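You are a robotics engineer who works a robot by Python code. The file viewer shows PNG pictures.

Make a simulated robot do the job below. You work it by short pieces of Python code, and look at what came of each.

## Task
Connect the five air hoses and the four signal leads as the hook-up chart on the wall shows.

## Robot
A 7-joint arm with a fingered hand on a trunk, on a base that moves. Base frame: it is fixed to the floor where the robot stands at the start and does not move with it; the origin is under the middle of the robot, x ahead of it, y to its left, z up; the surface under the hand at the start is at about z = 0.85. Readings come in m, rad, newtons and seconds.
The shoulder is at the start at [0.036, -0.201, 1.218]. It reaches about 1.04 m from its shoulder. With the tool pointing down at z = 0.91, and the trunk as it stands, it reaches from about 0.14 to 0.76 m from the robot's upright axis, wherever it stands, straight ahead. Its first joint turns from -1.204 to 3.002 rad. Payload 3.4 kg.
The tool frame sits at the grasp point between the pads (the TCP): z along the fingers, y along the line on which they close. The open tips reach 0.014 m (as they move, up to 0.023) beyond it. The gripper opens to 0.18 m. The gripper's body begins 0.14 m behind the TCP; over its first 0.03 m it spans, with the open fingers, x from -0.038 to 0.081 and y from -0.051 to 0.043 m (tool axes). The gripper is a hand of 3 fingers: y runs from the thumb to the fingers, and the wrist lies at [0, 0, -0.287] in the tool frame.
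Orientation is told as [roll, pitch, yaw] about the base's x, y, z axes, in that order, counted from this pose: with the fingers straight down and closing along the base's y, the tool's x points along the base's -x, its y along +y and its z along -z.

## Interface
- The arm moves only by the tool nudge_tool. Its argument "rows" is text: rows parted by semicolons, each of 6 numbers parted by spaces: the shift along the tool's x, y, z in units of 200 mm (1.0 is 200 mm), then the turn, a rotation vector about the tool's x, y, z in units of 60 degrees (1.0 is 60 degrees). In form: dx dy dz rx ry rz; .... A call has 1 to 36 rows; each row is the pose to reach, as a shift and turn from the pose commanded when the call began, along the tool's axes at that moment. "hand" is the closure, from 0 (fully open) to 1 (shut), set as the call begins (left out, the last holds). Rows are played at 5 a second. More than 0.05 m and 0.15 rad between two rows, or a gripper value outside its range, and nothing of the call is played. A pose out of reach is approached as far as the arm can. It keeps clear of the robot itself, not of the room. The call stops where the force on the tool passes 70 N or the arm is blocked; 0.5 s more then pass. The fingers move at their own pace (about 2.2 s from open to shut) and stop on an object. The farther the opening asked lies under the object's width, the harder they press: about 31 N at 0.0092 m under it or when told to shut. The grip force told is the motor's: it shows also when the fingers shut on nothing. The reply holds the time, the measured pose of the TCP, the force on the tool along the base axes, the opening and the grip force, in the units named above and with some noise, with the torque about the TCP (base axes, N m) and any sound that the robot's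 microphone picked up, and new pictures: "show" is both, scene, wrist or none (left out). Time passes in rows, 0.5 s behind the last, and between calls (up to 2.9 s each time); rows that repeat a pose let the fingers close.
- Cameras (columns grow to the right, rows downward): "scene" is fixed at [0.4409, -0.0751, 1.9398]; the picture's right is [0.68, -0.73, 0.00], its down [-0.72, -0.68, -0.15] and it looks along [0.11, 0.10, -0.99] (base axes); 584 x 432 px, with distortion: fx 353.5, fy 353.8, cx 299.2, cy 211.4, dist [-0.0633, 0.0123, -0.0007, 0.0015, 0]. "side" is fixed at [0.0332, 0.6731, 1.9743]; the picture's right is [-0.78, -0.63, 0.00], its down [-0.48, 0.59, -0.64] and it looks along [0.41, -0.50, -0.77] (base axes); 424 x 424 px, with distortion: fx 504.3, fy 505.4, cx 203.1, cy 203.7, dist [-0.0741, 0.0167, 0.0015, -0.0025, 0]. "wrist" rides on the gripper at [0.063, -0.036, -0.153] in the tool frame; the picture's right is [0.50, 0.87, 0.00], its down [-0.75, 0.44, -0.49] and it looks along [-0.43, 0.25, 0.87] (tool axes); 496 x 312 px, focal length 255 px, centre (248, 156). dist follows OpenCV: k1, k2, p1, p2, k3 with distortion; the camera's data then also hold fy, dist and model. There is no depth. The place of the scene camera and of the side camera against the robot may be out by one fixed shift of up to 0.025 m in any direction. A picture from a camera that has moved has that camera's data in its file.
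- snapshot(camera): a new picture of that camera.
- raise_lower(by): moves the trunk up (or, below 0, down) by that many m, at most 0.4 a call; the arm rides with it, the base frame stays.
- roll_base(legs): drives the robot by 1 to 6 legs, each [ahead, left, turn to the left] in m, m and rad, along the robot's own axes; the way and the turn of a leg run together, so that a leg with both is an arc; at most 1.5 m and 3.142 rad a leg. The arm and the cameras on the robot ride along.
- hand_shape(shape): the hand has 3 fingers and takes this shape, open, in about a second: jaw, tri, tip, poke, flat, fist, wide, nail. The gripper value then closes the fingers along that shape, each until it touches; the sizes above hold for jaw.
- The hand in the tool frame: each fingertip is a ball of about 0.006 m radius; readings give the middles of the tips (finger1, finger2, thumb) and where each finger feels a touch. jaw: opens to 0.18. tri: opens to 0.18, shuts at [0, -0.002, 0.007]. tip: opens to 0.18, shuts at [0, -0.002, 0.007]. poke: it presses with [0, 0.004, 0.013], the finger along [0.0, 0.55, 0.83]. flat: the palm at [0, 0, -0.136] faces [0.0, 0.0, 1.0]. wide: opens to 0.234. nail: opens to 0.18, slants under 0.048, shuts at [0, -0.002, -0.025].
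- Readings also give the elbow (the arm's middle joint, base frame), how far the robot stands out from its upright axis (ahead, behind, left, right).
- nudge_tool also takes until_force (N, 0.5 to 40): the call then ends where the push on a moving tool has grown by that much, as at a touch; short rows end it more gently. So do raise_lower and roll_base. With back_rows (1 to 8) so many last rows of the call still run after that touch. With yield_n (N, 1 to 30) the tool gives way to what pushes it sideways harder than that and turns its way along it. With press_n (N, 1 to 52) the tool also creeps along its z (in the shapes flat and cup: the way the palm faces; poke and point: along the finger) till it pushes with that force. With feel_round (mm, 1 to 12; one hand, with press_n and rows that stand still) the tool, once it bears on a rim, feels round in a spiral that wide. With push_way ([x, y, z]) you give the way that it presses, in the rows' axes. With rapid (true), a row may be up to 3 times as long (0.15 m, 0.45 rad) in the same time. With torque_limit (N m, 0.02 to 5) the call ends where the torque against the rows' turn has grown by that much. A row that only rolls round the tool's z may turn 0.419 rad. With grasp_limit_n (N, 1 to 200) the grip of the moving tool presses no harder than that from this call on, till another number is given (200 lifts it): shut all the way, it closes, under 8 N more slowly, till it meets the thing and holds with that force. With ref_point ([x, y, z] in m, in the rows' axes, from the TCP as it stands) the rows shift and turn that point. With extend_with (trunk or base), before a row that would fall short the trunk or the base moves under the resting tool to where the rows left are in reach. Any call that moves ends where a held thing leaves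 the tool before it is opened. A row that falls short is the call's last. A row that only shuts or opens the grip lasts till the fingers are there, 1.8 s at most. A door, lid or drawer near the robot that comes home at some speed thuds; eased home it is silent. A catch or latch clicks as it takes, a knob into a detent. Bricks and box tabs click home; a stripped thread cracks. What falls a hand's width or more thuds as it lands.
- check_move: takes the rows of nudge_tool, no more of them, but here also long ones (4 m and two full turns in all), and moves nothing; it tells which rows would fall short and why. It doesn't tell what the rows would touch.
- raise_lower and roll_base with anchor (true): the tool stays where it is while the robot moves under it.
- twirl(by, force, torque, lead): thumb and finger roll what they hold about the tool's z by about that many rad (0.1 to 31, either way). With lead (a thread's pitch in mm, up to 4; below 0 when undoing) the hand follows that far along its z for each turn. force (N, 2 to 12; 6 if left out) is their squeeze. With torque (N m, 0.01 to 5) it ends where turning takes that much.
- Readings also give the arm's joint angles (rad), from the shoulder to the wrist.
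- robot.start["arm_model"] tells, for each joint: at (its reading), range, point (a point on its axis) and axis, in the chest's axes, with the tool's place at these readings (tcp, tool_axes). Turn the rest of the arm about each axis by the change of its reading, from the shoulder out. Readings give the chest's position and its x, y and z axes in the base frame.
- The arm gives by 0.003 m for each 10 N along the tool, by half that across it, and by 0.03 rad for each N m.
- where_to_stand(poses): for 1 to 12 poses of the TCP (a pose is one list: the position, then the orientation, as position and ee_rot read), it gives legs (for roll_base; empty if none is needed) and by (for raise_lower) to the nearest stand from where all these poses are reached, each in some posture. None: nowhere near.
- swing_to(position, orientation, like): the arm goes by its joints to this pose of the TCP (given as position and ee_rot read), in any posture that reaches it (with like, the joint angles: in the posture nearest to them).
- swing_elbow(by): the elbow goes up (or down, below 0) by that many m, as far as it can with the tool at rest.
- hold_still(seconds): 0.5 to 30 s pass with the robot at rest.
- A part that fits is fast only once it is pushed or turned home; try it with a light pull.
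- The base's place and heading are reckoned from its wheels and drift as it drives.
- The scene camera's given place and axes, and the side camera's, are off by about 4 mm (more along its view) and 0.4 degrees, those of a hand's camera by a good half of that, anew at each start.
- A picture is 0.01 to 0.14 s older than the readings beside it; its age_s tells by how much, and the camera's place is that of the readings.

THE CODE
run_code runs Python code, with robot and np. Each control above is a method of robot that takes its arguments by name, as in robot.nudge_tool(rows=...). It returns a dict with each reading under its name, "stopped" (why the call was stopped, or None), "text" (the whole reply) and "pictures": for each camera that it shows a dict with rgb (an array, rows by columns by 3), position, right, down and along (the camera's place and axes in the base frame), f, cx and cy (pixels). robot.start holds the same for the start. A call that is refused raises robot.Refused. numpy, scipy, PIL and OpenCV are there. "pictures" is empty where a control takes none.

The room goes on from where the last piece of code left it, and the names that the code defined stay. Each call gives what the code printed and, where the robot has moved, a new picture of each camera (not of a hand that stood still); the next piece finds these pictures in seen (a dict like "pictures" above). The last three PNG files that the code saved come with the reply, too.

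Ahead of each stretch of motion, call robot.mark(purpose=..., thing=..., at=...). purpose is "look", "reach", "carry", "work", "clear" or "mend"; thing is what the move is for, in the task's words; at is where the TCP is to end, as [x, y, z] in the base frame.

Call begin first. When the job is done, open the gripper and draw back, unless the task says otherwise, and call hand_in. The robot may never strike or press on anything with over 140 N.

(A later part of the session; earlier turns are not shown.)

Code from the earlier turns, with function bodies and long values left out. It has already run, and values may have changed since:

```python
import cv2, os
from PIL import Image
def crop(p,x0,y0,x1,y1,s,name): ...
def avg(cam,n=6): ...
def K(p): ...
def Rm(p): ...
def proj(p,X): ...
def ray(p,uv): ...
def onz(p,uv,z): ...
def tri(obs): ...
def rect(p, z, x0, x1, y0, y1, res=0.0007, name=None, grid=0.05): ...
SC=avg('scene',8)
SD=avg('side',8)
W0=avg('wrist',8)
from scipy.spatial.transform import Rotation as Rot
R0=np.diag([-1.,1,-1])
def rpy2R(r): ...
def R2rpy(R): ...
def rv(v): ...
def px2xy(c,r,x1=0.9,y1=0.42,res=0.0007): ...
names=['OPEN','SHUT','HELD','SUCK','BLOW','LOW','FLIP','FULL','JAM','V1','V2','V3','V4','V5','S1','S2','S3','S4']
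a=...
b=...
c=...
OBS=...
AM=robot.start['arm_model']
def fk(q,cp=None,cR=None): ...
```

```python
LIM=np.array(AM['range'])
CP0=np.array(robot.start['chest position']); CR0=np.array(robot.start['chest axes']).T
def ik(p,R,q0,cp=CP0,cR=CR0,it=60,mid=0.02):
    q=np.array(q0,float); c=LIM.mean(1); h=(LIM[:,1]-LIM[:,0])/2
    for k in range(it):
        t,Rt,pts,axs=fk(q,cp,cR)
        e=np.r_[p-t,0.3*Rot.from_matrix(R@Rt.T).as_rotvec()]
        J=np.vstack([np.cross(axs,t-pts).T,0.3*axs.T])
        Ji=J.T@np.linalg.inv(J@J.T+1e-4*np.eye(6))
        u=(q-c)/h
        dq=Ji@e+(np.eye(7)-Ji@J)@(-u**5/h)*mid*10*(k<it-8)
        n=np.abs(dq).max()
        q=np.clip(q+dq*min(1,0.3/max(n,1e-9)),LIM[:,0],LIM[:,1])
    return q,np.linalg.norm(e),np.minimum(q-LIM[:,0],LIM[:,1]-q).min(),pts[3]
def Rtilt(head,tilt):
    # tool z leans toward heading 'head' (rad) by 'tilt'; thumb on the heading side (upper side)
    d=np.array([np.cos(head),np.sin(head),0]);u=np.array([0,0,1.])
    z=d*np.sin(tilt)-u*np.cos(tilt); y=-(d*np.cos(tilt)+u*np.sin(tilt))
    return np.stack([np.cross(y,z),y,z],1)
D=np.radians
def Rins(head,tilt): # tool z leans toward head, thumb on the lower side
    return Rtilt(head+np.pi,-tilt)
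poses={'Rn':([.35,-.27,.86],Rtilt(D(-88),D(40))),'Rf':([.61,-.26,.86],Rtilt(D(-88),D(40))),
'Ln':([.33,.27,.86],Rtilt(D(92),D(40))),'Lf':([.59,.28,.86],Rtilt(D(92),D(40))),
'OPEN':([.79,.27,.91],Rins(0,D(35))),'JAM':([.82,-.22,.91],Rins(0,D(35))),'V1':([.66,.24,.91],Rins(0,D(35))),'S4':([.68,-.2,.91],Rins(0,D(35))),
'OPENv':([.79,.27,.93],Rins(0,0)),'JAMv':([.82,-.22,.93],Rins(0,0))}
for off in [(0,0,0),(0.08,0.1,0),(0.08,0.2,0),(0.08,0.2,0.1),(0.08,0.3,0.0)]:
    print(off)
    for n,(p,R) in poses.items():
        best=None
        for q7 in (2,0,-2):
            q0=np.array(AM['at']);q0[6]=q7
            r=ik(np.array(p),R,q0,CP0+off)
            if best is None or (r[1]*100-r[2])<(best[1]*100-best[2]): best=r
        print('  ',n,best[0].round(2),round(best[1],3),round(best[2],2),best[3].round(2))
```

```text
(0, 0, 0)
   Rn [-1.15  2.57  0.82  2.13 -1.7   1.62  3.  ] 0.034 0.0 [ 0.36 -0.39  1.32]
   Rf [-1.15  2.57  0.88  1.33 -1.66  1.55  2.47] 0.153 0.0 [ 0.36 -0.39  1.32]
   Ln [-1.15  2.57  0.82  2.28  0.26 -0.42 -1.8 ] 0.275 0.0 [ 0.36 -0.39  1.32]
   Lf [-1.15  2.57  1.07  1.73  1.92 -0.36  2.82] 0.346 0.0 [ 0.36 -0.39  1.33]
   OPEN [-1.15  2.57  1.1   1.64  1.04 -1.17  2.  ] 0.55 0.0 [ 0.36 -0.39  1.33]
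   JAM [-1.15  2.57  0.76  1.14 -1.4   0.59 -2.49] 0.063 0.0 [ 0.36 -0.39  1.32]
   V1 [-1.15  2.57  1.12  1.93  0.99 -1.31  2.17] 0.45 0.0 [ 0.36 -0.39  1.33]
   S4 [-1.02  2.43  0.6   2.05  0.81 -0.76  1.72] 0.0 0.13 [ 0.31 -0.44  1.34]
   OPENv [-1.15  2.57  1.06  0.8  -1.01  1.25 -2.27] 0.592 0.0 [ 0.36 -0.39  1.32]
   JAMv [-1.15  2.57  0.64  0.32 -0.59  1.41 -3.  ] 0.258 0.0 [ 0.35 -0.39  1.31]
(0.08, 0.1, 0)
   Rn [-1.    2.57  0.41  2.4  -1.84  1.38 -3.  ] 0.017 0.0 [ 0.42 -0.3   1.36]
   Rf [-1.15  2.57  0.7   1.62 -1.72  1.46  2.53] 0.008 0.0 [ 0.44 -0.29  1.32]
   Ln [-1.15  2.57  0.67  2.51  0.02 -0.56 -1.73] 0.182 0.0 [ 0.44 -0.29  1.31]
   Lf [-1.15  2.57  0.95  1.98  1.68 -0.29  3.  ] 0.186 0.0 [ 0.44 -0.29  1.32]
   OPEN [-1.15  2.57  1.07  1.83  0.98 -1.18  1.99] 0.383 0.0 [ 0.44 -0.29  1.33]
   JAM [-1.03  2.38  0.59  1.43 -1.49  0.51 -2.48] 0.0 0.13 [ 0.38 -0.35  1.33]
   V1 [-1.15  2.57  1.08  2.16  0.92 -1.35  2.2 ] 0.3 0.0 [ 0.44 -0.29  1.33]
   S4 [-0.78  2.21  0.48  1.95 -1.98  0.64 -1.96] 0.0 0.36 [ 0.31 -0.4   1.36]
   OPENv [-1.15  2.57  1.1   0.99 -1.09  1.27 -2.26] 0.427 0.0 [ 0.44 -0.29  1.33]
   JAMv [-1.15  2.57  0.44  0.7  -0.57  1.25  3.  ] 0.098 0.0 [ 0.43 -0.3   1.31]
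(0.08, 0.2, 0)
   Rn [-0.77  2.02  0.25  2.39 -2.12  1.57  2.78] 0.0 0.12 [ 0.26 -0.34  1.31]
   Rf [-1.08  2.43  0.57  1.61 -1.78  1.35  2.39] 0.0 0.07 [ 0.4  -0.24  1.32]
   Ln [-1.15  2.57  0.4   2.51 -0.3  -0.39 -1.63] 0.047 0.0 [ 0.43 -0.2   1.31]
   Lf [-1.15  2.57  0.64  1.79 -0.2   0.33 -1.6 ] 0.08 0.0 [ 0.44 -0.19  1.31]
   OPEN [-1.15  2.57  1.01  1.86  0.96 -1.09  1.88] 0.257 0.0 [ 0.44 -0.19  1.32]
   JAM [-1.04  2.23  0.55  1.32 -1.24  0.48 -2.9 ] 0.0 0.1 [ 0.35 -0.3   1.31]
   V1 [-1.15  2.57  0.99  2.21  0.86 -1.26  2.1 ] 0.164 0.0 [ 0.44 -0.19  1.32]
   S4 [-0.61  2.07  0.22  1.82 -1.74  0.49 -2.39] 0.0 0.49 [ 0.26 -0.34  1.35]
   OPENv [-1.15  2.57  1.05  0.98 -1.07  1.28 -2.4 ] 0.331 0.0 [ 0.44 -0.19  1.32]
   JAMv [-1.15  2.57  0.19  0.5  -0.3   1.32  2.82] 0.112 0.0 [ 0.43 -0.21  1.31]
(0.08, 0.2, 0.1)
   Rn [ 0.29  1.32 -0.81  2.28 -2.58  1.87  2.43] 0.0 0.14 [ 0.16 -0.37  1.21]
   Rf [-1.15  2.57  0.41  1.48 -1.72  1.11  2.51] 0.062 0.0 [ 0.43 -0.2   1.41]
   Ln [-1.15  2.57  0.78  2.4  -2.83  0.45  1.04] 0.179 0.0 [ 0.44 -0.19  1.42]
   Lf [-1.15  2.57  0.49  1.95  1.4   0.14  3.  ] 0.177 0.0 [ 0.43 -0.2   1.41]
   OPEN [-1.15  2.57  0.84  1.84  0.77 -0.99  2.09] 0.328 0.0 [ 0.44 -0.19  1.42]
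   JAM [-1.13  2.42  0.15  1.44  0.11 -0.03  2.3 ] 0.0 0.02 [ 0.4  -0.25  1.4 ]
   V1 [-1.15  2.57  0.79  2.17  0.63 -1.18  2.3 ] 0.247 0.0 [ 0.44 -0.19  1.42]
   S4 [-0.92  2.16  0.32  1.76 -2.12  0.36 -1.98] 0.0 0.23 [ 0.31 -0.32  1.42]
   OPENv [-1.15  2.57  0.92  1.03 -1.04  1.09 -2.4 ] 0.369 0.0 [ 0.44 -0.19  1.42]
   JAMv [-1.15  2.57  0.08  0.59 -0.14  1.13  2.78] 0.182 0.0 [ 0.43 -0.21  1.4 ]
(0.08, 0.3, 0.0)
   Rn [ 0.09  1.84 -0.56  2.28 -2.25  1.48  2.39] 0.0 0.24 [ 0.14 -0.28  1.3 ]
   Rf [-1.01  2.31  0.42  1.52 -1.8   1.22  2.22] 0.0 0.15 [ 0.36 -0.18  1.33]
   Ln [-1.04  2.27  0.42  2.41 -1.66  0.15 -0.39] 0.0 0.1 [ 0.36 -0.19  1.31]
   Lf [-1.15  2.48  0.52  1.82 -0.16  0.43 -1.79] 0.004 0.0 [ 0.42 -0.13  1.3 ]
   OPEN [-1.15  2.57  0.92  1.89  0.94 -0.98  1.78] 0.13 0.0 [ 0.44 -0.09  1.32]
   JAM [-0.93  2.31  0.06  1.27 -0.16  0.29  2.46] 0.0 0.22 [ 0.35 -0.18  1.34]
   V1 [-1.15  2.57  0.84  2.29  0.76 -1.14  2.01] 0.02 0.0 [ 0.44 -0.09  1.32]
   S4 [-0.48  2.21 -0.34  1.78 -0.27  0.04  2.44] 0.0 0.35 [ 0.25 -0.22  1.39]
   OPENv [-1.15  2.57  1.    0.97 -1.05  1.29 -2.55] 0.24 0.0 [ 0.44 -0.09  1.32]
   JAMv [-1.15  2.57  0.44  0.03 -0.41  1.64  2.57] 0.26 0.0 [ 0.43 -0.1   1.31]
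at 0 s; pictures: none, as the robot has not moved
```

```python
import time
def ik(p,R,q0,cp=CP0,cR=CR0,it=50,w0=0.0,wm=0.02):
    q=np.array(q0,float); c=LIM.mean(1); h=(LIM[:,1]-LIM[:,0])/2
    for k in range(it):
        t,Rt,pts,axs=fk(q,cp,cR)
        e=np.r_[p-t,0.3*Rot.from_matrix(R@Rt.T).as_rotvec()]
        J=np.vstack([np.cross(axs,t-pts).T,0.3*axs.T])
        u=(q-c)/h; w=wm*(1 if k<it-6 else 0.03)
        A=np.vstack([J,np.diag(w*6*u**5/h),(0.03 if k<it-6 else 0.005)*np.eye(7)]); b=np.r_[e,-w*u**6,np.zeros(7)]
        free=np.ones(7,bool)
        for _ in range(4):
            dq=np.zeros(7); dq[free]=np.linalg.lstsq(A[:,free],b,rcond=None)[0]
            bad=((q<=LIM[:,0]+1e-6)&(dq<0))|((q>=LIM[:,1]-1e-6)&(dq>0))
            if not bad.any(): break
            free&=~bad
        q=np.clip(q+dq*min(1,0.4/max(np.abs(dq).max(),1e-9)),LIM[:,0],LIM[:,1])
    return q,np.linalg.norm(e),np.minimum(q-LIM[:,0],LIM[:,1]-q).min(),pts[3]
seeds=[np.array(AM['at']),[1.0,0.8,-1.2,1.5,0,0,0],[1.3,1.0,-1.2,1.5,-1.5,1.2,2],[1.3,1.0,-1.2,1.5,1.5,-1.2,-1],[1.3,1.0,-1.2,1.5,-1.5,1.2,-2],[1.3,1.0,-1.2,1.5,1.5,-1.2,1.5]]
t0=time.time()
for off in [(0,0,0),(0.08,0.2,0.05)]:
    print(off)
    for n,(p,R) in poses.items():
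        for s in seeds[2:]:
            r=ik(np.array(p),R,s,CP0+off,it=30)
            if r[1]<0.01: print('  ',n,r[0].round(2),round(r[1],3),round(r[2],2),r[3].round(2))
print(time.time()-t0)
print(robot.where_to_stand(poses=[list(p)+list(R2rpy(R)) for p,R in poses.values()]))
```

```text
(0, 0, 0)
   Rn [ 1.54  0.71 -1.87  2.14 -1.91  2.01  3.  ] 0.0 0.0 [ 0.35 -0.43  1.18]
   Rn [ 1.85  0.6  -2.29  2.51  1.39 -1.75  0.29] 0.0 0.01 [ 0.36 -0.4   1.27]
   Rn [ 1.85  0.6  -2.29  2.51  1.39 -1.75  0.29] 0.0 0.01 [ 0.36 -0.4   1.27]
   Rf [ 1.73  0.39 -2.07  1.26 -1.81  1.68  2.41] 0.0 0.33 [ 0.4  -0.32  1.24]
   Rf [ 1.74  0.42 -2.15  1.66  1.38 -1.69 -0.36] 0.0 0.32 [ 0.4  -0.33  1.24]
   Rf [ 1.74  0.42 -2.15  1.66  1.38 -1.69 -0.36] 0.0 0.32 [ 0.4  -0.33  1.24]
   Ln [ 1.27  0.26 -1.58  1.88 -1.94  0.89  0.02] 0.0 0.63 [ 0.39 -0.27  1.09]
   Ln [ 0.28 -0.14 -0.93  2.16  0.51 -1.77  2.77] 0.0 0.24 [ 0.14 -0.12  0.85]
   Ln [ 1.16  0.26 -1.46  1.89 -1.98  0.99 -0.03] 0.0 0.63 [ 0.38 -0.27  1.05]
   Ln [ 0.28 -0.14 -0.93  2.16  0.51 -1.77  2.77] 0.0 0.24 [ 0.14 -0.12  0.85]
   Lf [ 1.24  0.08 -1.36  1.   -1.47  1.01 -0.88] 0.0 0.48 [ 0.4  -0.2   1.08]
   Lf [ 1.01  0.01 -1.03  1.4   1.17 -1.28  2.63] 0.0 0.37 [ 0.36 -0.18  1.01]
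   Lf [ 1.23  0.08 -1.34  1.   -1.49  1.02 -0.88] 0.0 0.48 [ 0.39 -0.2   1.08]
   Lf [ 0.98 -0.01 -0.98  1.4   1.13 -1.31  2.62] 0.0 0.39 [ 0.35 -0.17  1.  ]
   JAM [ 1.25  0.64 -1.26  1.49  0.81 -1.2   0.86] 0.0 0.81 [ 0.34 -0.41  1.11]
   JAM [ 1.62  0.65 -1.71  1.14 -1.86  0.91 -2.52] 0.0 0.48 [ 0.36 -0.41  1.21]
   JAM [ 1.37  0.68 -1.45  1.5   0.89 -1.11  0.94] 0.0 0.89 [ 0.35 -0.42  1.14]
   V1 [ 1.46 -0.14 -1.69  1.4   0.82 -1.47  1.63] 0.0 0.26 [ 0.41 -0.12  1.15]
   V1 [ 1.61 -0.18 -1.66  1.07 -2.14  1.32 -1.79] 0.0 0.22 [ 0.41 -0.1   1.21]
   V1 [ 1.51 -0.14 -1.74  1.41  0.86 -1.43  1.66] 0.0 0.26 [ 0.41 -0.12  1.17]
   S4 [ 1.16  0.88 -1.3   2.03  0.71 -1.35  1.16] 0.0 0.48 [ 0.28 -0.48  1.1 ]
   S4 [ 1.57  0.89 -1.6   1.73 -2.11  1.12 -2.17] 0.0 0.75 [ 0.3  -0.48  1.2 ]
   S4 [ 1.31  0.91 -1.5   2.04  0.75 -1.27  1.24] 0.0 0.48 [ 0.28 -0.49  1.14]
(0.08, 0.2, 0.05)
   Rn [ 1.38  1.41 -1.87  2.34 -2.37  1.81  2.57] 0.0 0.17 [ 0.2  -0.38  1.24]
   Rf [ 1.61  0.92 -1.96  1.58 -2.13  1.62  2.3 ] 0.0 0.39 [ 0.37 -0.29  1.25]
   Rf [ 1.53  0.96 -2.03  1.91  0.95 -1.69 -0.52] 0.0 0.32 [ 0.36 -0.3   1.23]
   Rf [ 1.53  0.96 -2.03  1.91  0.95 -1.69 -0.52] 0.0 0.32 [ 0.36 -0.3   1.23]
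   Ln [ 0.91  0.86 -1.45  2.32 -2.05  0.88 -0.23] 0.0 0.2 [ 0.33 -0.27  1.09]
   Ln [ 0.88  0.86 -1.42  2.32 -2.05  0.89 -0.24] 0.0 0.2 [ 0.32 -0.27  1.09]
   Lf [ 1.03  0.62 -1.29  1.56 -1.51  0.99 -0.9 ] 0.0 0.96 [ 0.4  -0.2   1.09]
   Lf [ 0.82  0.57 -1.04  1.95  1.29 -1.19  2.63] 0.0 0.37 [ 0.36 -0.19  1.04]
   Lf [ 1.06  0.62 -1.33  1.56 -1.49  0.97 -0.9 ] 0.0 0.96 [ 0.4 -0.2  1.1]
   Lf [ 0.78  0.55 -0.99  1.94  1.27 -1.23  2.62] 0.0 0.38 [ 0.36 -0.18  1.02]
   OPEN [ 1.2   0.23 -1.46  1.6   0.56 -1.46  1.38] 0.0 0.55 [ 0.46 -0.06  1.11]
   OPEN [ 1.61  0.2  -1.78  1.32 -2.13  1.14 -1.82] 0.0 0.6 [ 0.5  -0.05  1.26]
   OPEN [ 1.37  0.25 -1.67  1.62  0.69 -1.35  1.52] 0.0 0.65 [ 0.48 -0.07  1.17]
   JAM [ 0.63  0.46  0.2   1.38 -2.68  1.46  2.88] 0.0 0.12 [ 0.33 -0.18  1.  ]
   JAM [ 1.07  1.06 -1.21  1.64  0.94 -0.96  0.67] 0.0 0.88 [ 0.3  -0.32  1.17]
   JAM [ 1.56  1.06 -1.79  1.27 -1.7   0.71 -2.84] 0.0 0.16 [ 0.33 -0.32  1.25]
   JAM [ 1.19  1.08 -1.37  1.64  0.96 -0.9   0.72] 0.0 0.87 [ 0.31 -0.33  1.19]
   V1 [ 1.34  0.41 -1.74  2.08  0.6  -1.56  1.76] 0.0 0.43 [ 0.46 -0.12  1.16]
   V1 [ 1.67  0.32 -1.85  1.81 -2.23  1.31 -1.48] 0.0 0.64 [ 0.49 -0.09  1.28]
   V1 [ 1.42  0.4  -1.83  2.09  0.64 -1.51  1.82] 0.0 0.43 [ 0.47 -0.12  1.19]
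   S4 [ 0.91  1.38 -1.24  2.12  0.75 -0.92  0.98] 0.0 0.4 [ 0.2  -0.37  1.21]
   S4 [ 1.35  1.38 -1.52  1.8  -2.01  0.83 -2.55] 0.0 0.45 [ 0.22 -0.37  1.24]
   S4 [ 1.06  1.39 -1.4   2.11  0.75 -0.89  1.01] 0.0 0.4 [ 0.2  -0.37  1.22]
   OPENv [ 1.57 -0.04 -1.63  0.87  1.57 -1.49  0.92] 0.0 0.36 [0.5  0.05 1.25]
   OPENv [ 1.56 -0.11 -1.6   0.37 -1.58  1.5  -2.66] 0.0 0.29 [0.49 0.07 1.24]
   OPENv [ 1.59 -0.05 -1.67  0.87  1.6  -1.47  0.92] 0.0 0.36 [0.5  0.05 1.25]
   JAMv [ 1.53  0.47 -1.3   0.16 -1.81  1.52  2.83] 0.0 0.13 [ 0.47 -0.15  1.24]
   JAMv [ 1.54  0.57 -1.55  0.75  1.54 -1.5   0.17] 0.0 0.5 [ 0.45 -0.18  1.24]
   JAMv [ 1.56  0.57 -1.59  0.75  1.57 -1.49  0.17] 0.0 0.52 [ 0.45 -0.18  1.25]
1.6934006214141846
{'stopped': None, 'text': 'legs: [[0.15, 0.15, 0.0], [0.0, 0.0, 0.524]]\nby: 0.1', 'legs': [[0.15, 0.15, 0.0], [0.0, 0.0, 0.524]], 'by': 0.1, 'pictures': {}}
at 0 s; pictures: scene, wrist, side
```

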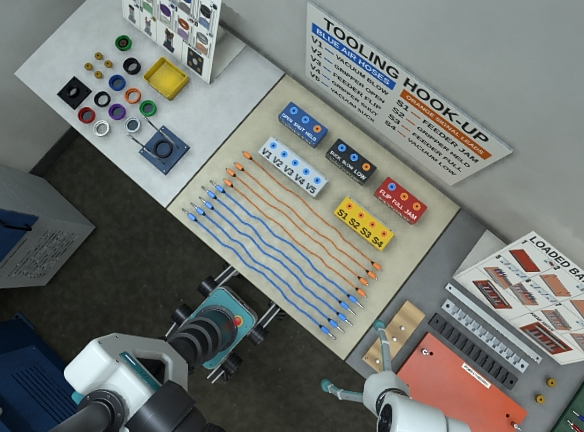

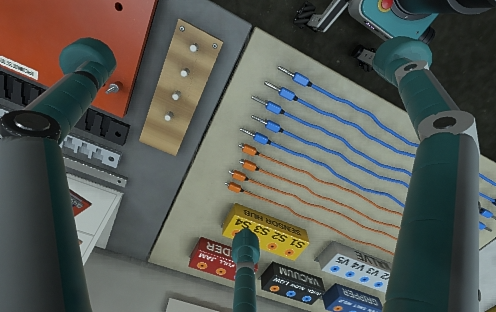

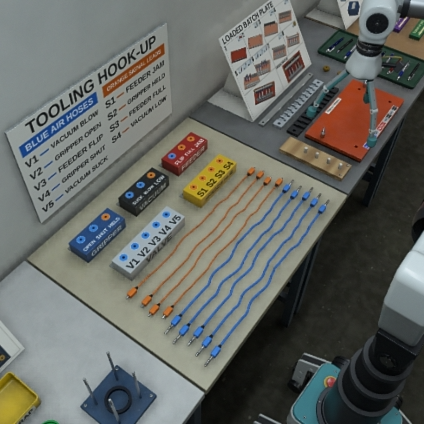

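```python
print('leg',onz(SD,(286,326),0),onz(SD,(295,313),0),'casters',onz(SC,(226,267),0.05),onz(SC,(282,316),0.05))
def chest(off):
    Rz=rv([0,0,off[3]]); return Rz@CP0+np.array(off[:3]),Rz@CR0
poses2={'Rn':([.355,-.275,.86],Rtilt(D(-88),D(40)),-0.3),'Rf':([.61,-.26,.86],Rtilt(D(-88),D(40)),-0.4),
'Ln':([.33,.27,.86],Rtilt(D(92),D(40)),2.6),'Lf':([.59,.28,.86],Rtilt(D(92),D(40)),2.6),
'OPEN':([.79,.27,.91],Rins(D(10),D(30)),1.4),'JAM':([.82,-.22,.91],Rins(0,D(30)),.7),'V1':([.66,.24,.91],Rins(0,D(35)),1.7),
'OPENv':([.79,.27,.93],Rins(0,D(5)),1),'JAMv':([.82,-.22,.93],Rins(0,D(5)),.2)}
res=[]
for ox in (0,0.04,0.08):
  for oy in (0.08,0.16,0.24):
    for oz in (-0.05,0.05,0.15):
      for h in (0,0.3):
        cp,cR=chest((ox,oy,oz,h)); m=[]
        for n,(p,R,q7) in poses2.items():
            r=ik(np.array(p),R,[1.2,0.6,-1.6,1.9,0.9,-1.5,q7],cp,cR,it=20)
            m.append(r[2]-r[1]*10 if r[0][5]<0 and r[3][2]>0.98 else -1)
        res.append((min(m),(ox,oy,oz,h),np.round(m,2)))
res.sort(key=lambda a:-a[0])
for r in res[:14]: print(r)
```

```text
leg [ 0.37469632 -0.31089434  0.        ] [ 0.37794057 -0.38724308  0.        ] casters [0.17003911 0.20377566 0.05      ] [ 0.1901937  -0.18673628  0.05      ]
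(np.float64(0.18269496609462407), (0, 0.16, 0.15, 0.3), array([0.19, 0.44, 0.18, 0.5 , 0.85, 1.13, 0.61, 0.49, 0.62]))
(np.float64(0.14981834630885787), (0.08, 0.16, 0.15, 0), array([0.15, 0.37, 0.17, 0.5 , 0.55, 1.02, 0.54, 0.26, 0.65]))
(np.float64(0.1223075976837092), (0.04, 0.16, 0.15, 0.3), array([0.12, 0.41, 0.12, 0.43, 0.83, 0.96, 0.54, 0.61, 0.69]))
(np.float64(0.11232807767180969), (0, 0.24, 0.15, 0.3), array([0.27, 0.54, 0.11, 0.62, 0.92, 1.16, 0.56, 0.63, 0.13]))
(np.float64(0.08729081142619145), (0.08, 0.24, 0.15, 0), array([0.22, 0.44, 0.09, 0.57, 0.74, 1.14, 0.53, 0.5 , 0.65]))
(np.float64(0.08097089360822932), (0.04, 0.08, 0.15, 0.3), array([0.08, 0.36, 0.25, 0.45, 0.7 , 0.89, 0.52, 0.37, 0.67]))
(np.float64(0.06853795484287326), (0.08, 0.16, 0.15, 0.3), array([0.07, 0.39, 0.07, 0.42, 0.77, 0.82, 0.47, 0.59, 0.7 ]))
(np.float64(0.048979766578397116), (0.04, 0.24, 0.15, 0.3), array([0.21, 0.52, 0.05, 0.52, 0.87, 1.09, 0.46, 0.61, 0.7 ]))
(np.float64(0.029130297953719908), (0.04, 0.24, 0.15, 0), array([0.29, 0.47, 0.16, 0.65, 0.68, 1.15, 0.64, 0.33, 0.03]))
(np.float64(0.02380368834839777), (0.08, 0.08, 0.15, 0.3), array([0.02, 0.33, 0.2 , 0.47, 0.74, 0.74, 0.46, 0.54, 0.67]))
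(np.float64(-0.0001753869961785191), (0.08, 0.24, 0.15, 0.3), array([ 0.16,  0.51, -0.  ,  0.44,  0.74,  0.94,  0.36,  0.6 ,  0.73]))
(np.float64(-0.12672108111865038), (0, 0.08, 0.15, 0.3), array([ 0.15,  0.38,  0.3 ,  0.46,  0.64,  1.05,  0.59, -0.13,  0.67]))
(np.float64(-0.28477263422313775), (0, 0.24, 0.05, 0.3), array([ 0.05,  0.38, -0.28,  0.48,  0.78,  1.13,  0.4 ,  0.53,  0.35]))
(np.float64(-0.4325000606601316), (0.04, 0.16, 0.15, 0), array([ 0.22,  0.4 ,  0.24,  0.56,  0.49,  1.13,  0.6 , -0.43,  0.3 ]))
at 0 s; pictures: none, as the robot has not moved
```

```python
robot.mark(purpose='reach',thing='orange signal lead (stand that reaches all plugs and sockets)',at=[0.49,-0.09,1.28])
r=robot.roll_base(legs=[[0.05,0.165,0.25]]); print(r['text'])
r=robot.raise_lower(by=0.15); print(r['text'])
W1=avg('wrist',5)
rect(W1,0.85,0.2,0.9,-0.42,0.42,name='a.png');
```

```text
time: 2.1
position: [0.4878, -0.0822, 1.131]
ee_rot: [0.001, 0.003, 0.251]
force: [0.5, -0.6, 0.0]
torque: [0.0, 0.02, -0.04]
width: 0.18
gripper_force: 0.0
shape: jaw
fingertips: [[0.0829, 0.0482, 0.0065], [-0.083, 0.0472, 0.0072], [0.0002, -0.0958, 0.007]]
joint angles: [0.047, 2.089, 0.194, 1.939, -1.026, 1.548, 1.986]
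elbow: [0.2283, -0.3272, 1.4106]
trunk travel left (down, up): [-0.325, 0.217]
robot x, y, heading: [0.0302, 0.1751, 0.252]
stands out: [0.472, 0.271, 0.262, 0.623]
chest position: [0.0477, 0.1689, 1.2186]
chest axes: [[0.9666, 0.2504, -0.054], [-0.2505, 0.9681, 0.005], [0.0535, 0.0087, 0.9985]]
time: 4.7
position: [0.4873, -0.0854, 1.2801]
ee_rot: [0.003, 0.002, 0.251]
force: [-0.3, -0.6, 0.3]
torque: [0.01, 0.01, 0.02]
width: 0.18
gripper_force: 0.0
shape: jaw
fingertips: [[0.0829, 0.0482, 0.0065], [-0.083, 0.0472, 0.0072], [0.0002, -0.0958, 0.007]]
joint angles: [0.014, 2.318, -0.007, 1.922, -0.855, 1.344, 1.829]
elbow: [0.198, -0.2861, 1.6323]
trunk travel left (down, up): [-0.475, 0.067]
robot x, y, heading: [0.0286, 0.1674, 0.257]
stands out: [0.472, 0.271, 0.262, 0.573]
chest position: [0.033, 0.1644, 1.3687]
chest axes: [[0.9681, 0.2504, -0.0039], [-0.2504, 0.9681, 0.0053], [0.0051, -0.0041, 1.0]]
at 5 s; pictures: scene, wrist, side, a.png
```

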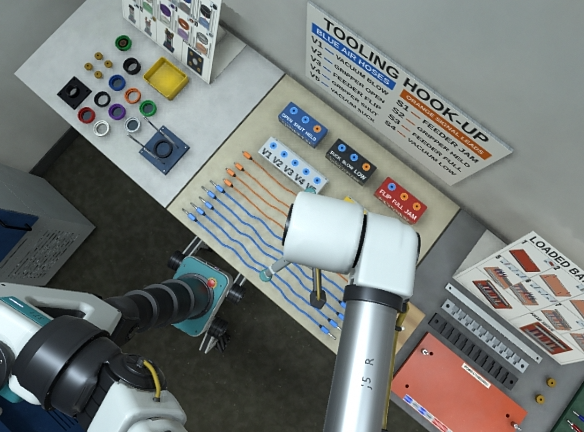

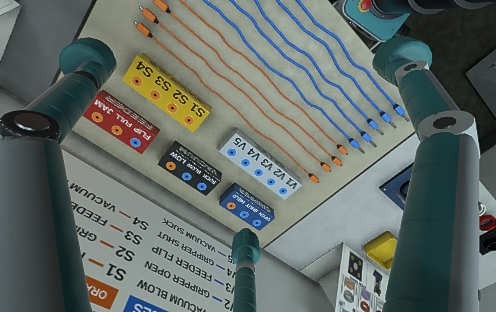

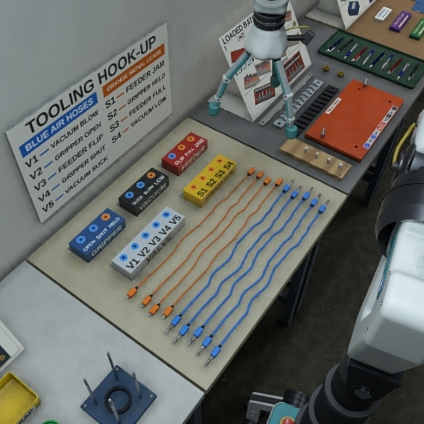

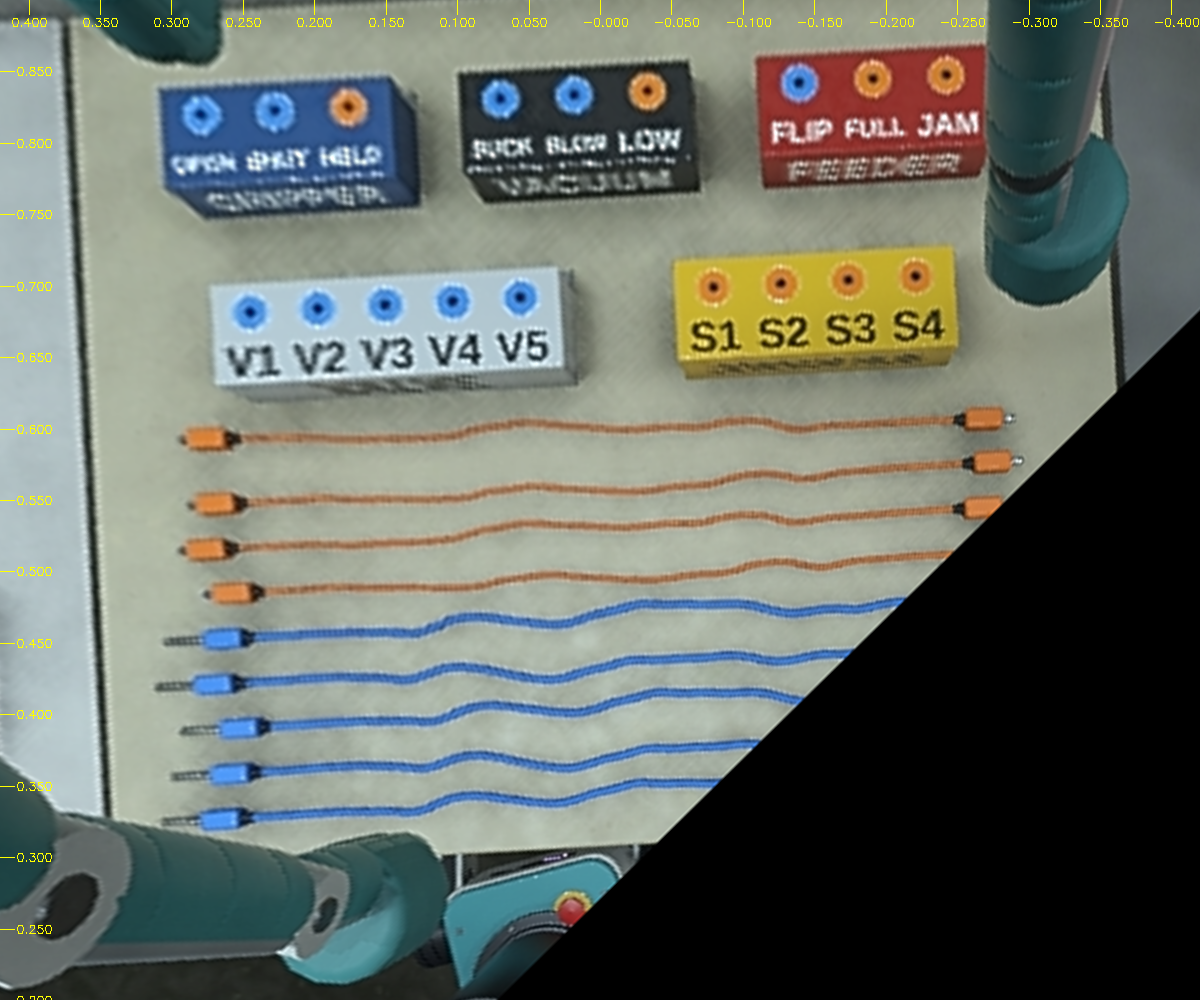

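```python
CP=np.array(r['chest position']);CR=np.array(r['chest axes']).T
qn=np.array(r['joint angles'])
print(fk(qn,CP,CR)[0],r['position'])
Rp=Rtilt(D(-87.5),D(40))
for tgt in ([0.603,-0.17,1.0],[0.55,-0.17,1.05],[0.48,-0.15,1.1]):
    q,e,m,el=ik(np.array(tgt),Rp,[1.2,0.6,-1.6,1.9,0.9,-1.5,-0.4],CP,CR)
    print(tgt,q.round(2),e,m,el)
    for s in np.linspace(0,1,9):
        t,Rt,pts,_=fk(qn+(q-qn)*s,CP,CR); print('   ',t.round(2),pts[3].round(2),pts[5].round(2))
print('wall',tri([(SC,(307,1)),(SD,(5,132))]), tri([(SC,(451,185)),(SD,(171,114))]),onz(SC,(286,73),.85),onz(SC,(461,207),.85))
```

```text
[ 0.48253492 -0.07822982  1.28330857] [0.4873, -0.0854, 1.2801]
[0.603, -0.17, 1.0] [ 1.66  0.99 -2.14  1.96  1.18 -1.76 -0.33] 7.55877792673903e-07 0.25172814307682523 [ 0.40155546 -0.25889927  1.37285786]
    [ 0.48 -0.08  1.28] [ 0.2  -0.29  1.63] [ 0.48 -0.08  1.57]
    [ 0.55 -0.03  1.31] [ 0.17 -0.34  1.58] [ 0.48 -0.17  1.55]
    [ 0.64 -0.04  1.35] [ 0.16 -0.37  1.51] [ 0.49 -0.23  1.5 ]
    [ 0.73 -0.09  1.36] [ 0.17 -0.39  1.44] [ 0.5  -0.25  1.43]
    [ 0.79 -0.14  1.28] [ 0.2  -0.39  1.38] [ 0.53 -0.24  1.36]
    [ 0.81 -0.15  1.16] [ 0.25 -0.37  1.34] [ 0.56 -0.19  1.3 ]
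    [ 0.77 -0.13  1.04] [ 0.3  -0.34  1.33] [ 0.58 -0.12  1.26]
    [ 0.68 -0.13  0.98] [ 0.36 -0.3   1.34] [ 0.59 -0.04  1.23]
    [ 0.6  -0.17  1.  ] [ 0.4  -0.26  1.37] [0.59 0.01 1.22]
[0.55, -0.17, 1.05] [ 1.85  1.08 -2.24  2.19  1.26 -1.83 -0.25] 1.228235424110873e-06 0.17447758756127363 [ 0.37668243 -0.28465536  1.40720159]
    [ 0.48 -0.08  1.28] [ 0.2  -0.29  1.63] [ 0.48 -0.08  1.57]
    [ 0.54 -0.02  1.31] [ 0.16 -0.34  1.58] [ 0.47 -0.16  1.55]
    [ 0.63 -0.02  1.37] [ 0.15 -0.37  1.51] [ 0.47 -0.22  1.5 ]
    [ 0.71 -0.07  1.38] [ 0.16 -0.39  1.45] [ 0.48 -0.24  1.44]
    [ 0.76 -0.11  1.31] [ 0.19 -0.39  1.39] [ 0.51 -0.22  1.38]
    [ 0.78 -0.11  1.2 ] [ 0.24 -0.38  1.36] [ 0.53 -0.17  1.34]
    [ 0.73 -0.09  1.08] [ 0.29 -0.35  1.35] [ 0.55 -0.1   1.3 ]
    [ 0.64 -0.11  1.02] [ 0.34 -0.32  1.37] [ 0.55 -0.03  1.28]
    [ 0.55 -0.17  1.05] [ 0.38 -0.28  1.41] [0.54 0.01 1.27]
[0.48, -0.15, 1.1] [ 2.09  1.09 -2.35  2.44  1.43 -1.89 -0.08] 4.579549305608545e-06 0.07407480684015288 [ 0.36014372 -0.29206602  1.44902445]
    [ 0.48 -0.08  1.28] [ 0.2  -0.29  1.63] [ 0.48 -0.08  1.57]
    [ 0.53 -0.01  1.32] [ 0.15 -0.34  1.58] [ 0.46 -0.16  1.55]
    [0.61 0.   1.38] [ 0.14 -0.38  1.51] [ 0.46 -0.21  1.51]
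    [ 0.68 -0.03  1.4 ] [ 0.15 -0.39  1.44] [ 0.47 -0.22  1.45]
    [ 0.73 -0.06  1.34] [ 0.18 -0.4   1.39] [ 0.48 -0.19  1.4 ]
    [ 0.74 -0.04  1.23] [ 0.23 -0.38  1.36] [ 0.5  -0.13  1.37]
    [ 0.67 -0.02  1.12] [ 0.29 -0.36  1.36] [ 0.5  -0.06  1.35]
    [ 0.57 -0.05  1.06] [ 0.33 -0.32  1.39] [0.49 0.   1.33]
    [ 0.48 -0.15  1.1 ] [ 0.36 -0.29  1.45] [0.47 0.03 1.32]
wall (array([0.87841723, 0.31059328, 1.24686233]), [array([ 0.09062995, -0.49801976]), array([0.34303563, 0.22666909])]) (array([ 0.9201182 , -0.24703053,  0.9145231 ]), [array([-0.59532775,  1.72191898]), array([-1.59017926, -0.65001168])]) [0.87553051 0.39241769 0.85      ] [ 0.92290781 -0.32429697  0.85      ]
at 5 s; pictures: none, as the robot has not moved
```

```python
from scipy.spatial.transform import Slerp
ST={}
def upd(r,cmd=None):
    ST['r']=r; ST['p']=np.array(r['position']); ST['R']=rpy2R(r['ee_rot'])
    if cmd is None or r['stopped']: ST['cp'],ST['cR']=ST['p'].copy(),ST['R'].copy()
    else: ST['cp'],ST['cR']=np.array(cmd[0],float),np.array(cmd[1])
    return r
def brief(r):
    print('t',r['time'],'stop',r['stopped'],'p',r['position'],'rpy',r['ee_rot'],'F',r['force'],'T',r['torque'],'w',r['width'],'gf',r['gripper_force'])
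    print('   tips',r['fingertips'],'q',r['joint angles'])
    skip=('time','position','ee_rot','force:','torque','width','gripper_force','shape','fingertips','joint angles','elbow','trunk','robot x','stands out','chest')
    for l in r['text'].split('\n'):
        if not l.startswith(skip): print('   >',l)
def interp(wps,step=0.04,astep=0.13,start=None):
    out=[];p0,Ra=start if start is not None else (ST['cp'],ST['cR'])
    for w in wps:
        p1,Rb=np.array(w[0],float),w[1]; st=w[2] if len(w)>2 else step
        v=Rot.from_matrix(Ra.T@Rb).as_rotvec()
        n=max(1,int(np.ceil(max(np.linalg.norm(p1-p0)/st,np.linalg.norm(v)/astep)-1e-6)))
        for k in range(1,n+1): out.append((p0+(p1-p0)*k/n,Ra@rv(v*k/n)))
        p0,Ra=p1,Rb
    return out
def rows_of(ps):
    return '; '.join(' '.join('%.5f'%x for x in np.r_[ST['cR'].T@(p-ST['cp'])/0.2,Rot.from_matrix(ST['cR'].T@R).as_rotvec()/D(60)]) for p,R in ps)
def play(ps,quiet=False,**kw):
    while ps:
        n=min(36,len(ps))
        while n>1 and max(np.linalg.norm(Rot.from_matrix(ST['cR'].T@R).as_rotvec()) for p,R in ps[:n])>3.0: n-=1
        part,ps=ps[:n],ps[n:]
        r=robot.nudge_tool(rows=rows_of(part),**kw); upd(r,part[-1])
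        if r['stopped']: break
    if not quiet: brief(r)
    return r
def go(wps,step=0.04,hold=0,**kw):
    ps=interp(wps,step); return play(ps+[ps[-1]]*hold,**kw)
upd(r)
robot.mark(purpose='reach',thing='orange signal lead 1, right plug',at=[0.607,-0.265,0.858])
r=go([([0.47,-0.12,1.20],ST['R'],0.01)],hand=0.86)
W2=avg('wrist',4); crop(W2,0,0,496,312,2.5,'a.png'); S2=avg('side',4); crop(S2,200,0,380,160,6,'b.png')
```

```text
t 7.8 stop None p [0.4713, -0.1189, 1.2019] rpy [0.003, 0.002, 0.251] F [0.1, 0.4, -0.3] T [0.01, 0.03, -0.02] w 0.0248 gf 0.1
   tips [[0.0169, 0.011, 0.0075], [-0.0165, 0.0093, 0.0073], [-0.0002, -0.0193, 0.0071]] q [0.07, 2.213, -0.185, 2.03, -1.014, 1.229, 1.85]
   > joints allow a turn about the tool's z of: [1.396, -5.061]
at 8 s; pictures: scene, wrist, side, a.png, b.png
```

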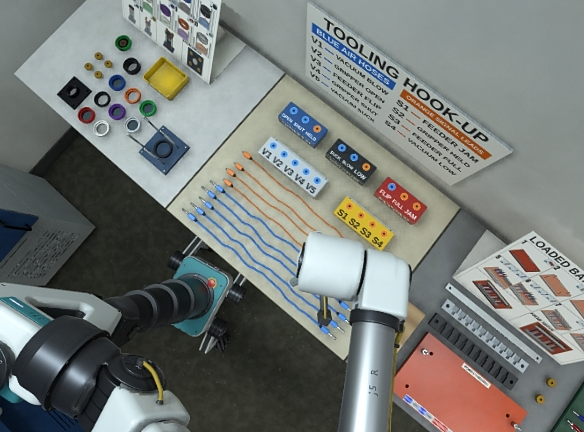

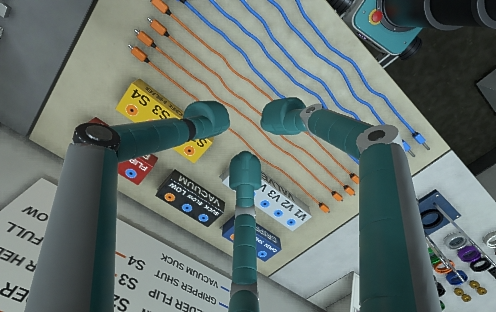

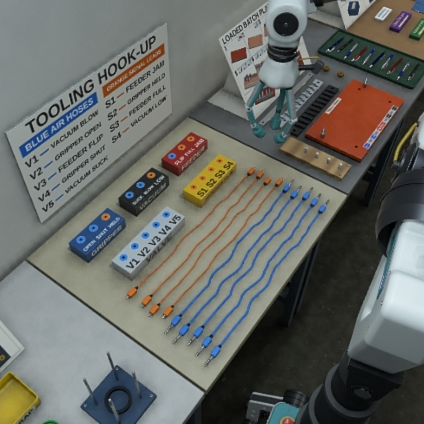

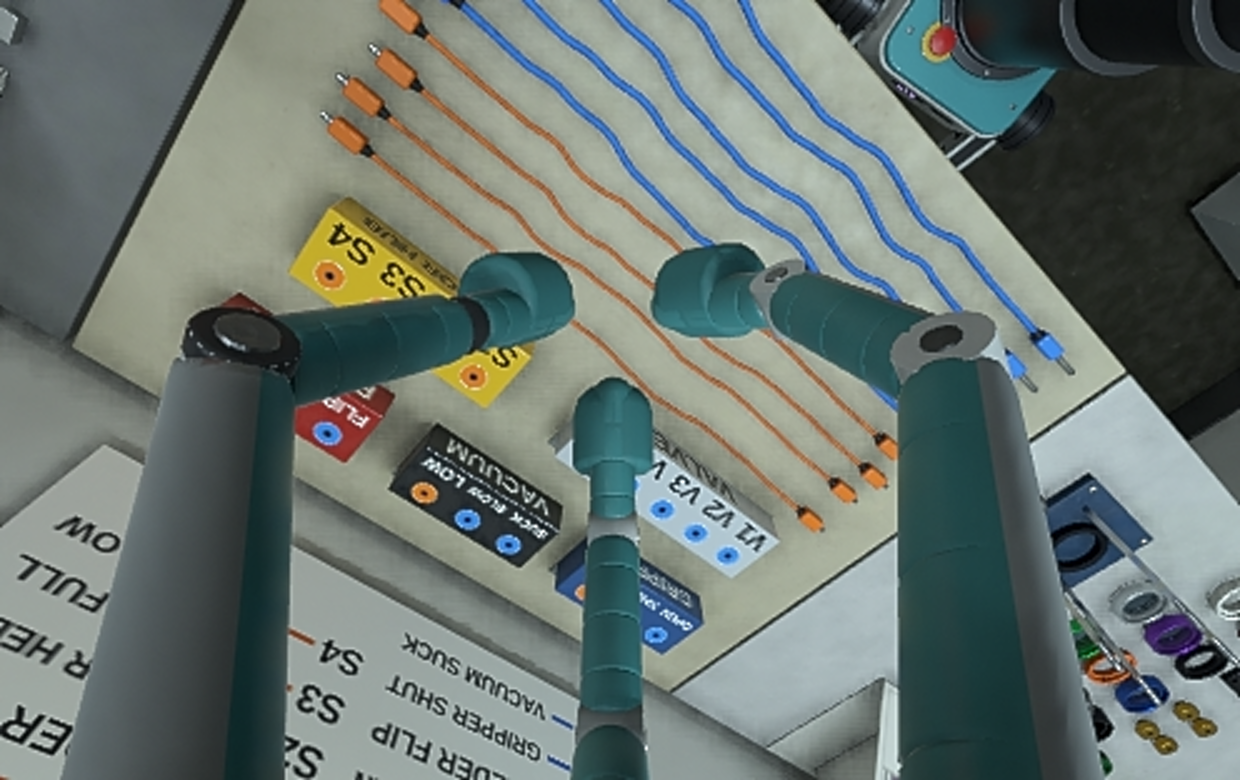

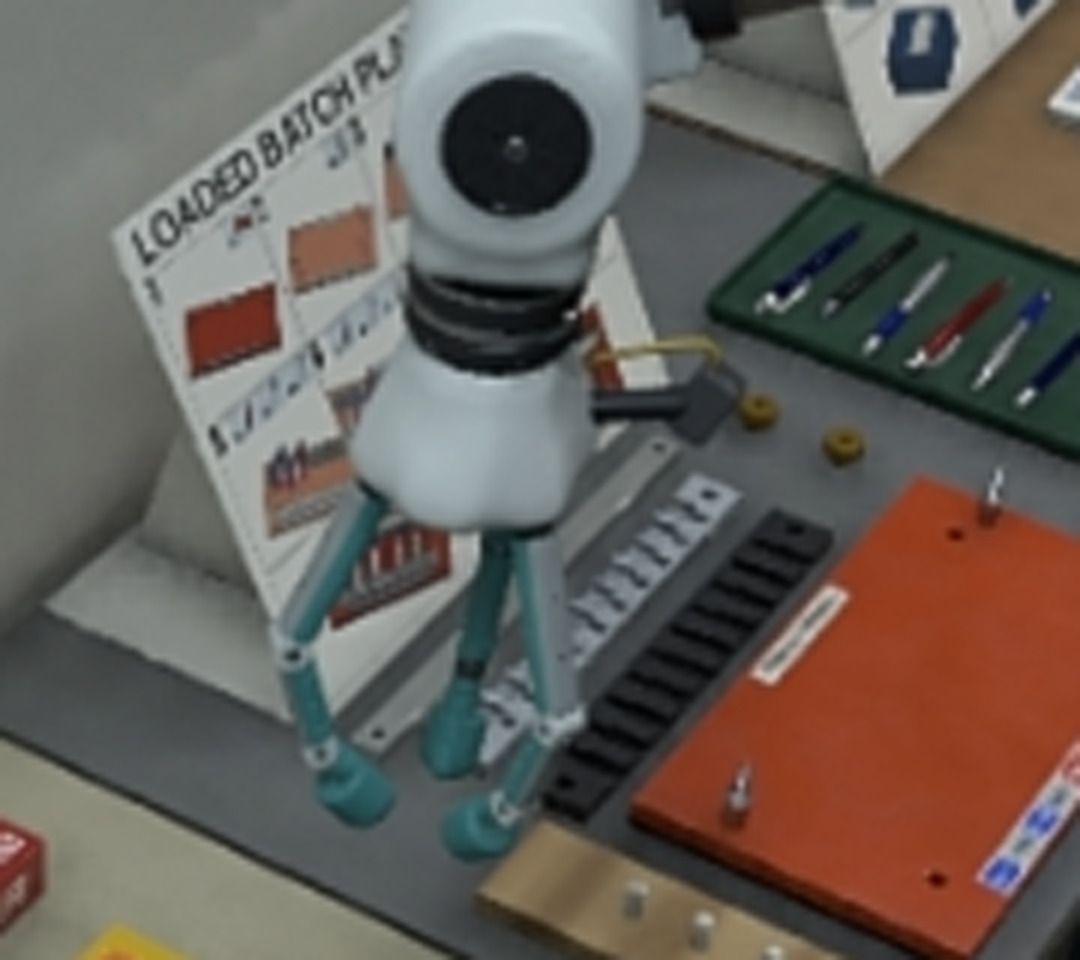

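```python
def view(p,box,s,name,pts=(),lines=(),balls=()):
    x0,y0,x1,y1=box
    im=cv2.resize(p['rgb'][y0:y1,x0:x1],None,fx=s,fy=s,interpolation=cv2.INTER_CUBIC)
    f=lambda X:tuple(int(round(v*16)) for v in (proj(p,X)-[x0,y0]+0.5)*s-0.5)
    for X in pts: cv2.circle(im,f(X),3*16,(255,0,255),1,cv2.LINE_AA,4)
    for A,B in lines: cv2.line(im,f(A),f(B),(0,255,0),1,cv2.LINE_AA,4)
    for X,rad in balls:
        cv2.circle(im,f(X),int(16*rad*p['f']/np.dot(X-p['position'],p['along'])*s),(255,255,0),1,cv2.LINE_AA,4)
    st=10 if s>=5 else 20
    for u in range(-(-x0//st)*st,x1,st):
        c=int((u-x0+0.5)*s); cv2.line(im,(c,0),(c,6),(255,255,0),1); cv2.putText(im,str(u),(c-12,18),0,0.38,(255,255,0),1)
    for v in range(-(-y0//st)*st,y1,st):
        c=int((v-y0+0.5)*s); cv2.line(im,(0,c),(6,c),(255,255,0),1); cv2.putText(im,str(v),(8,c+4),0,0.38,(255,255,0),1)
    Image.fromarray(im).save(name)
def tipsW(): return [ST['p']+ST['R']@np.array(t) for t in ST['r']['fingertips']]
view(W2,(160,80,340,230),6,'a.png',balls=[(t,0.006) for t in tipsW()])
view(S2,(235,90,310,155),14,'b.png',balls=[(t+np.array([-0.008,0.018,0]),0.006) for t in tipsW()])
for n,(u,v) in {'f1 knuckle':((937/2.5,338/2.5),(200+548/6,728/6)),'f1 distal':((778/2.5,274/2.5),(200+505/6,810/6))}.items():
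    S2c=dict(S2); S2c['position']=S2['position']+np.array([0.008,-0.018,0])
    X,e=tri([(W2,u),(S2c,v)]); print(n,ST['R'].T@(X-ST['p']),e)
```

```text
f1 knuckle [ 0.0521772   0.02691202 -0.06329395] [array([-0.96729445,  1.50972573]), array([0.27686832, 0.11094745])]
f1 distal [ 0.03960353  0.01914729 -0.01307779] [array([-0.53307863,  0.98335937]), array([0.24157821, 0.10449537])]
at 8 s; pictures: a.png, b.png
```

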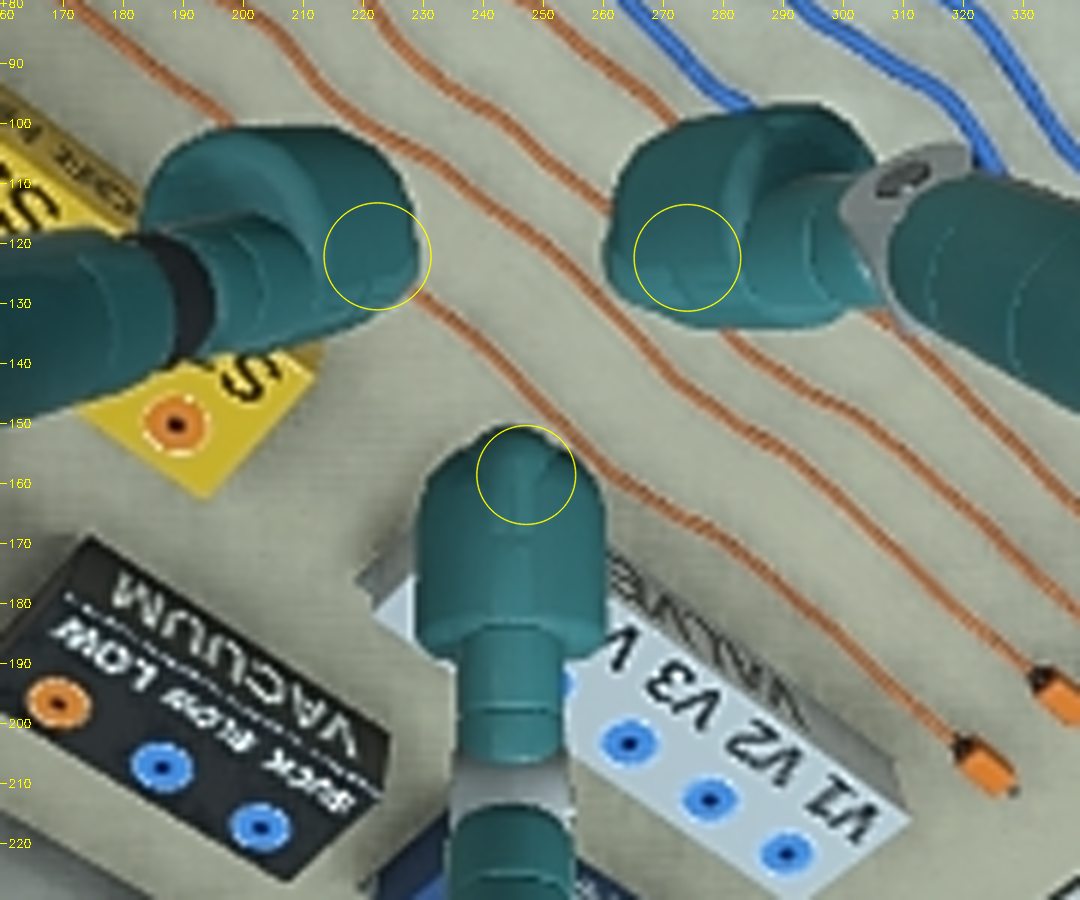

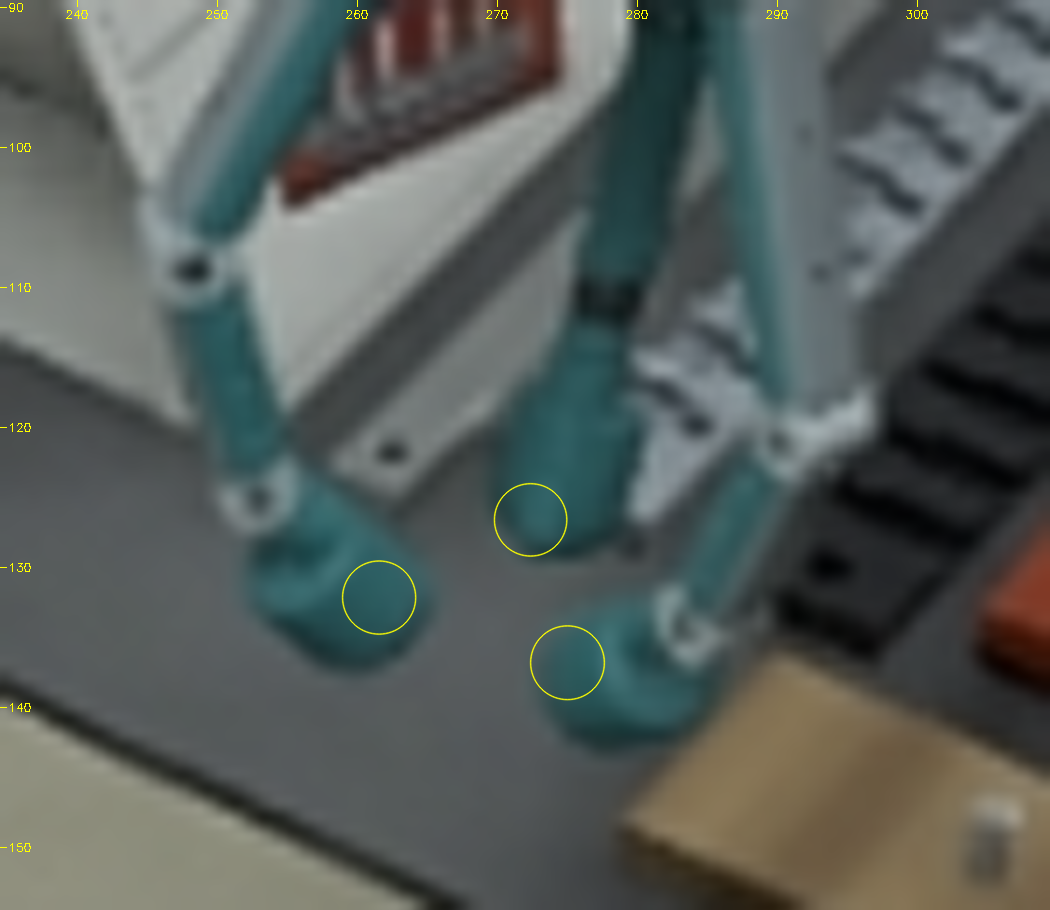

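```python
def chestnow(): return np.array(ST['r']['chest position']),np.array(ST['r']['chest axes']).T
Rp=Rtilt(D(-87.5),D(40))
tgt=np.array([0.606,-0.262,0.858])-Rp[:,2]*0.17+[-0.02,0,0.02]
q,e,m,el=ik(tgt,Rp,[1.2,0.6,-1.6,1.9,0.9,-1.5,-0.4],*chestnow()); print(tgt,q,e,m)
qn=np.array(ST['r']['joint angles'])
print(max(fk(qn+(q-qn)*s,*chestnow())[0][0] for s in np.linspace(0,1,21)))
r=robot.swing_to(position=tgt.tolist(),orientation=R2rpy(Rp).tolist(),like=q.tolist()); upd(r,(tgt,Rp)); brief(r)
W3=avg('wrist',4); crop(W3,0,0,496,312,2.5,'a.png')
```

```text
[ 0.58123354 -0.15283011  1.00822756] [ 1.71197322  0.9810003  -2.17924694  2.04529763  1.22216975 -1.77392867
 -0.25520562] 8.288898431456063e-07 0.23320132548550832
0.7824486068855326
t 12.6 stop None p [0.5806, -0.152, 1.0081] rpy [-0.691, -0.001, 0.044] F [0.5, 0.2, -1.3] T [0.01, -0.01, 0.0] w 0.0246 gf 0.1
   tips [[0.0169, 0.011, 0.0075], [-0.0165, 0.0093, 0.0073], [-0.0002, -0.0193, 0.0071]] q [1.672, 0.997, -2.117, 2.066, 1.21, -1.815, -0.244]
at 13 s; pictures: scene, wrist, side, a.png
```

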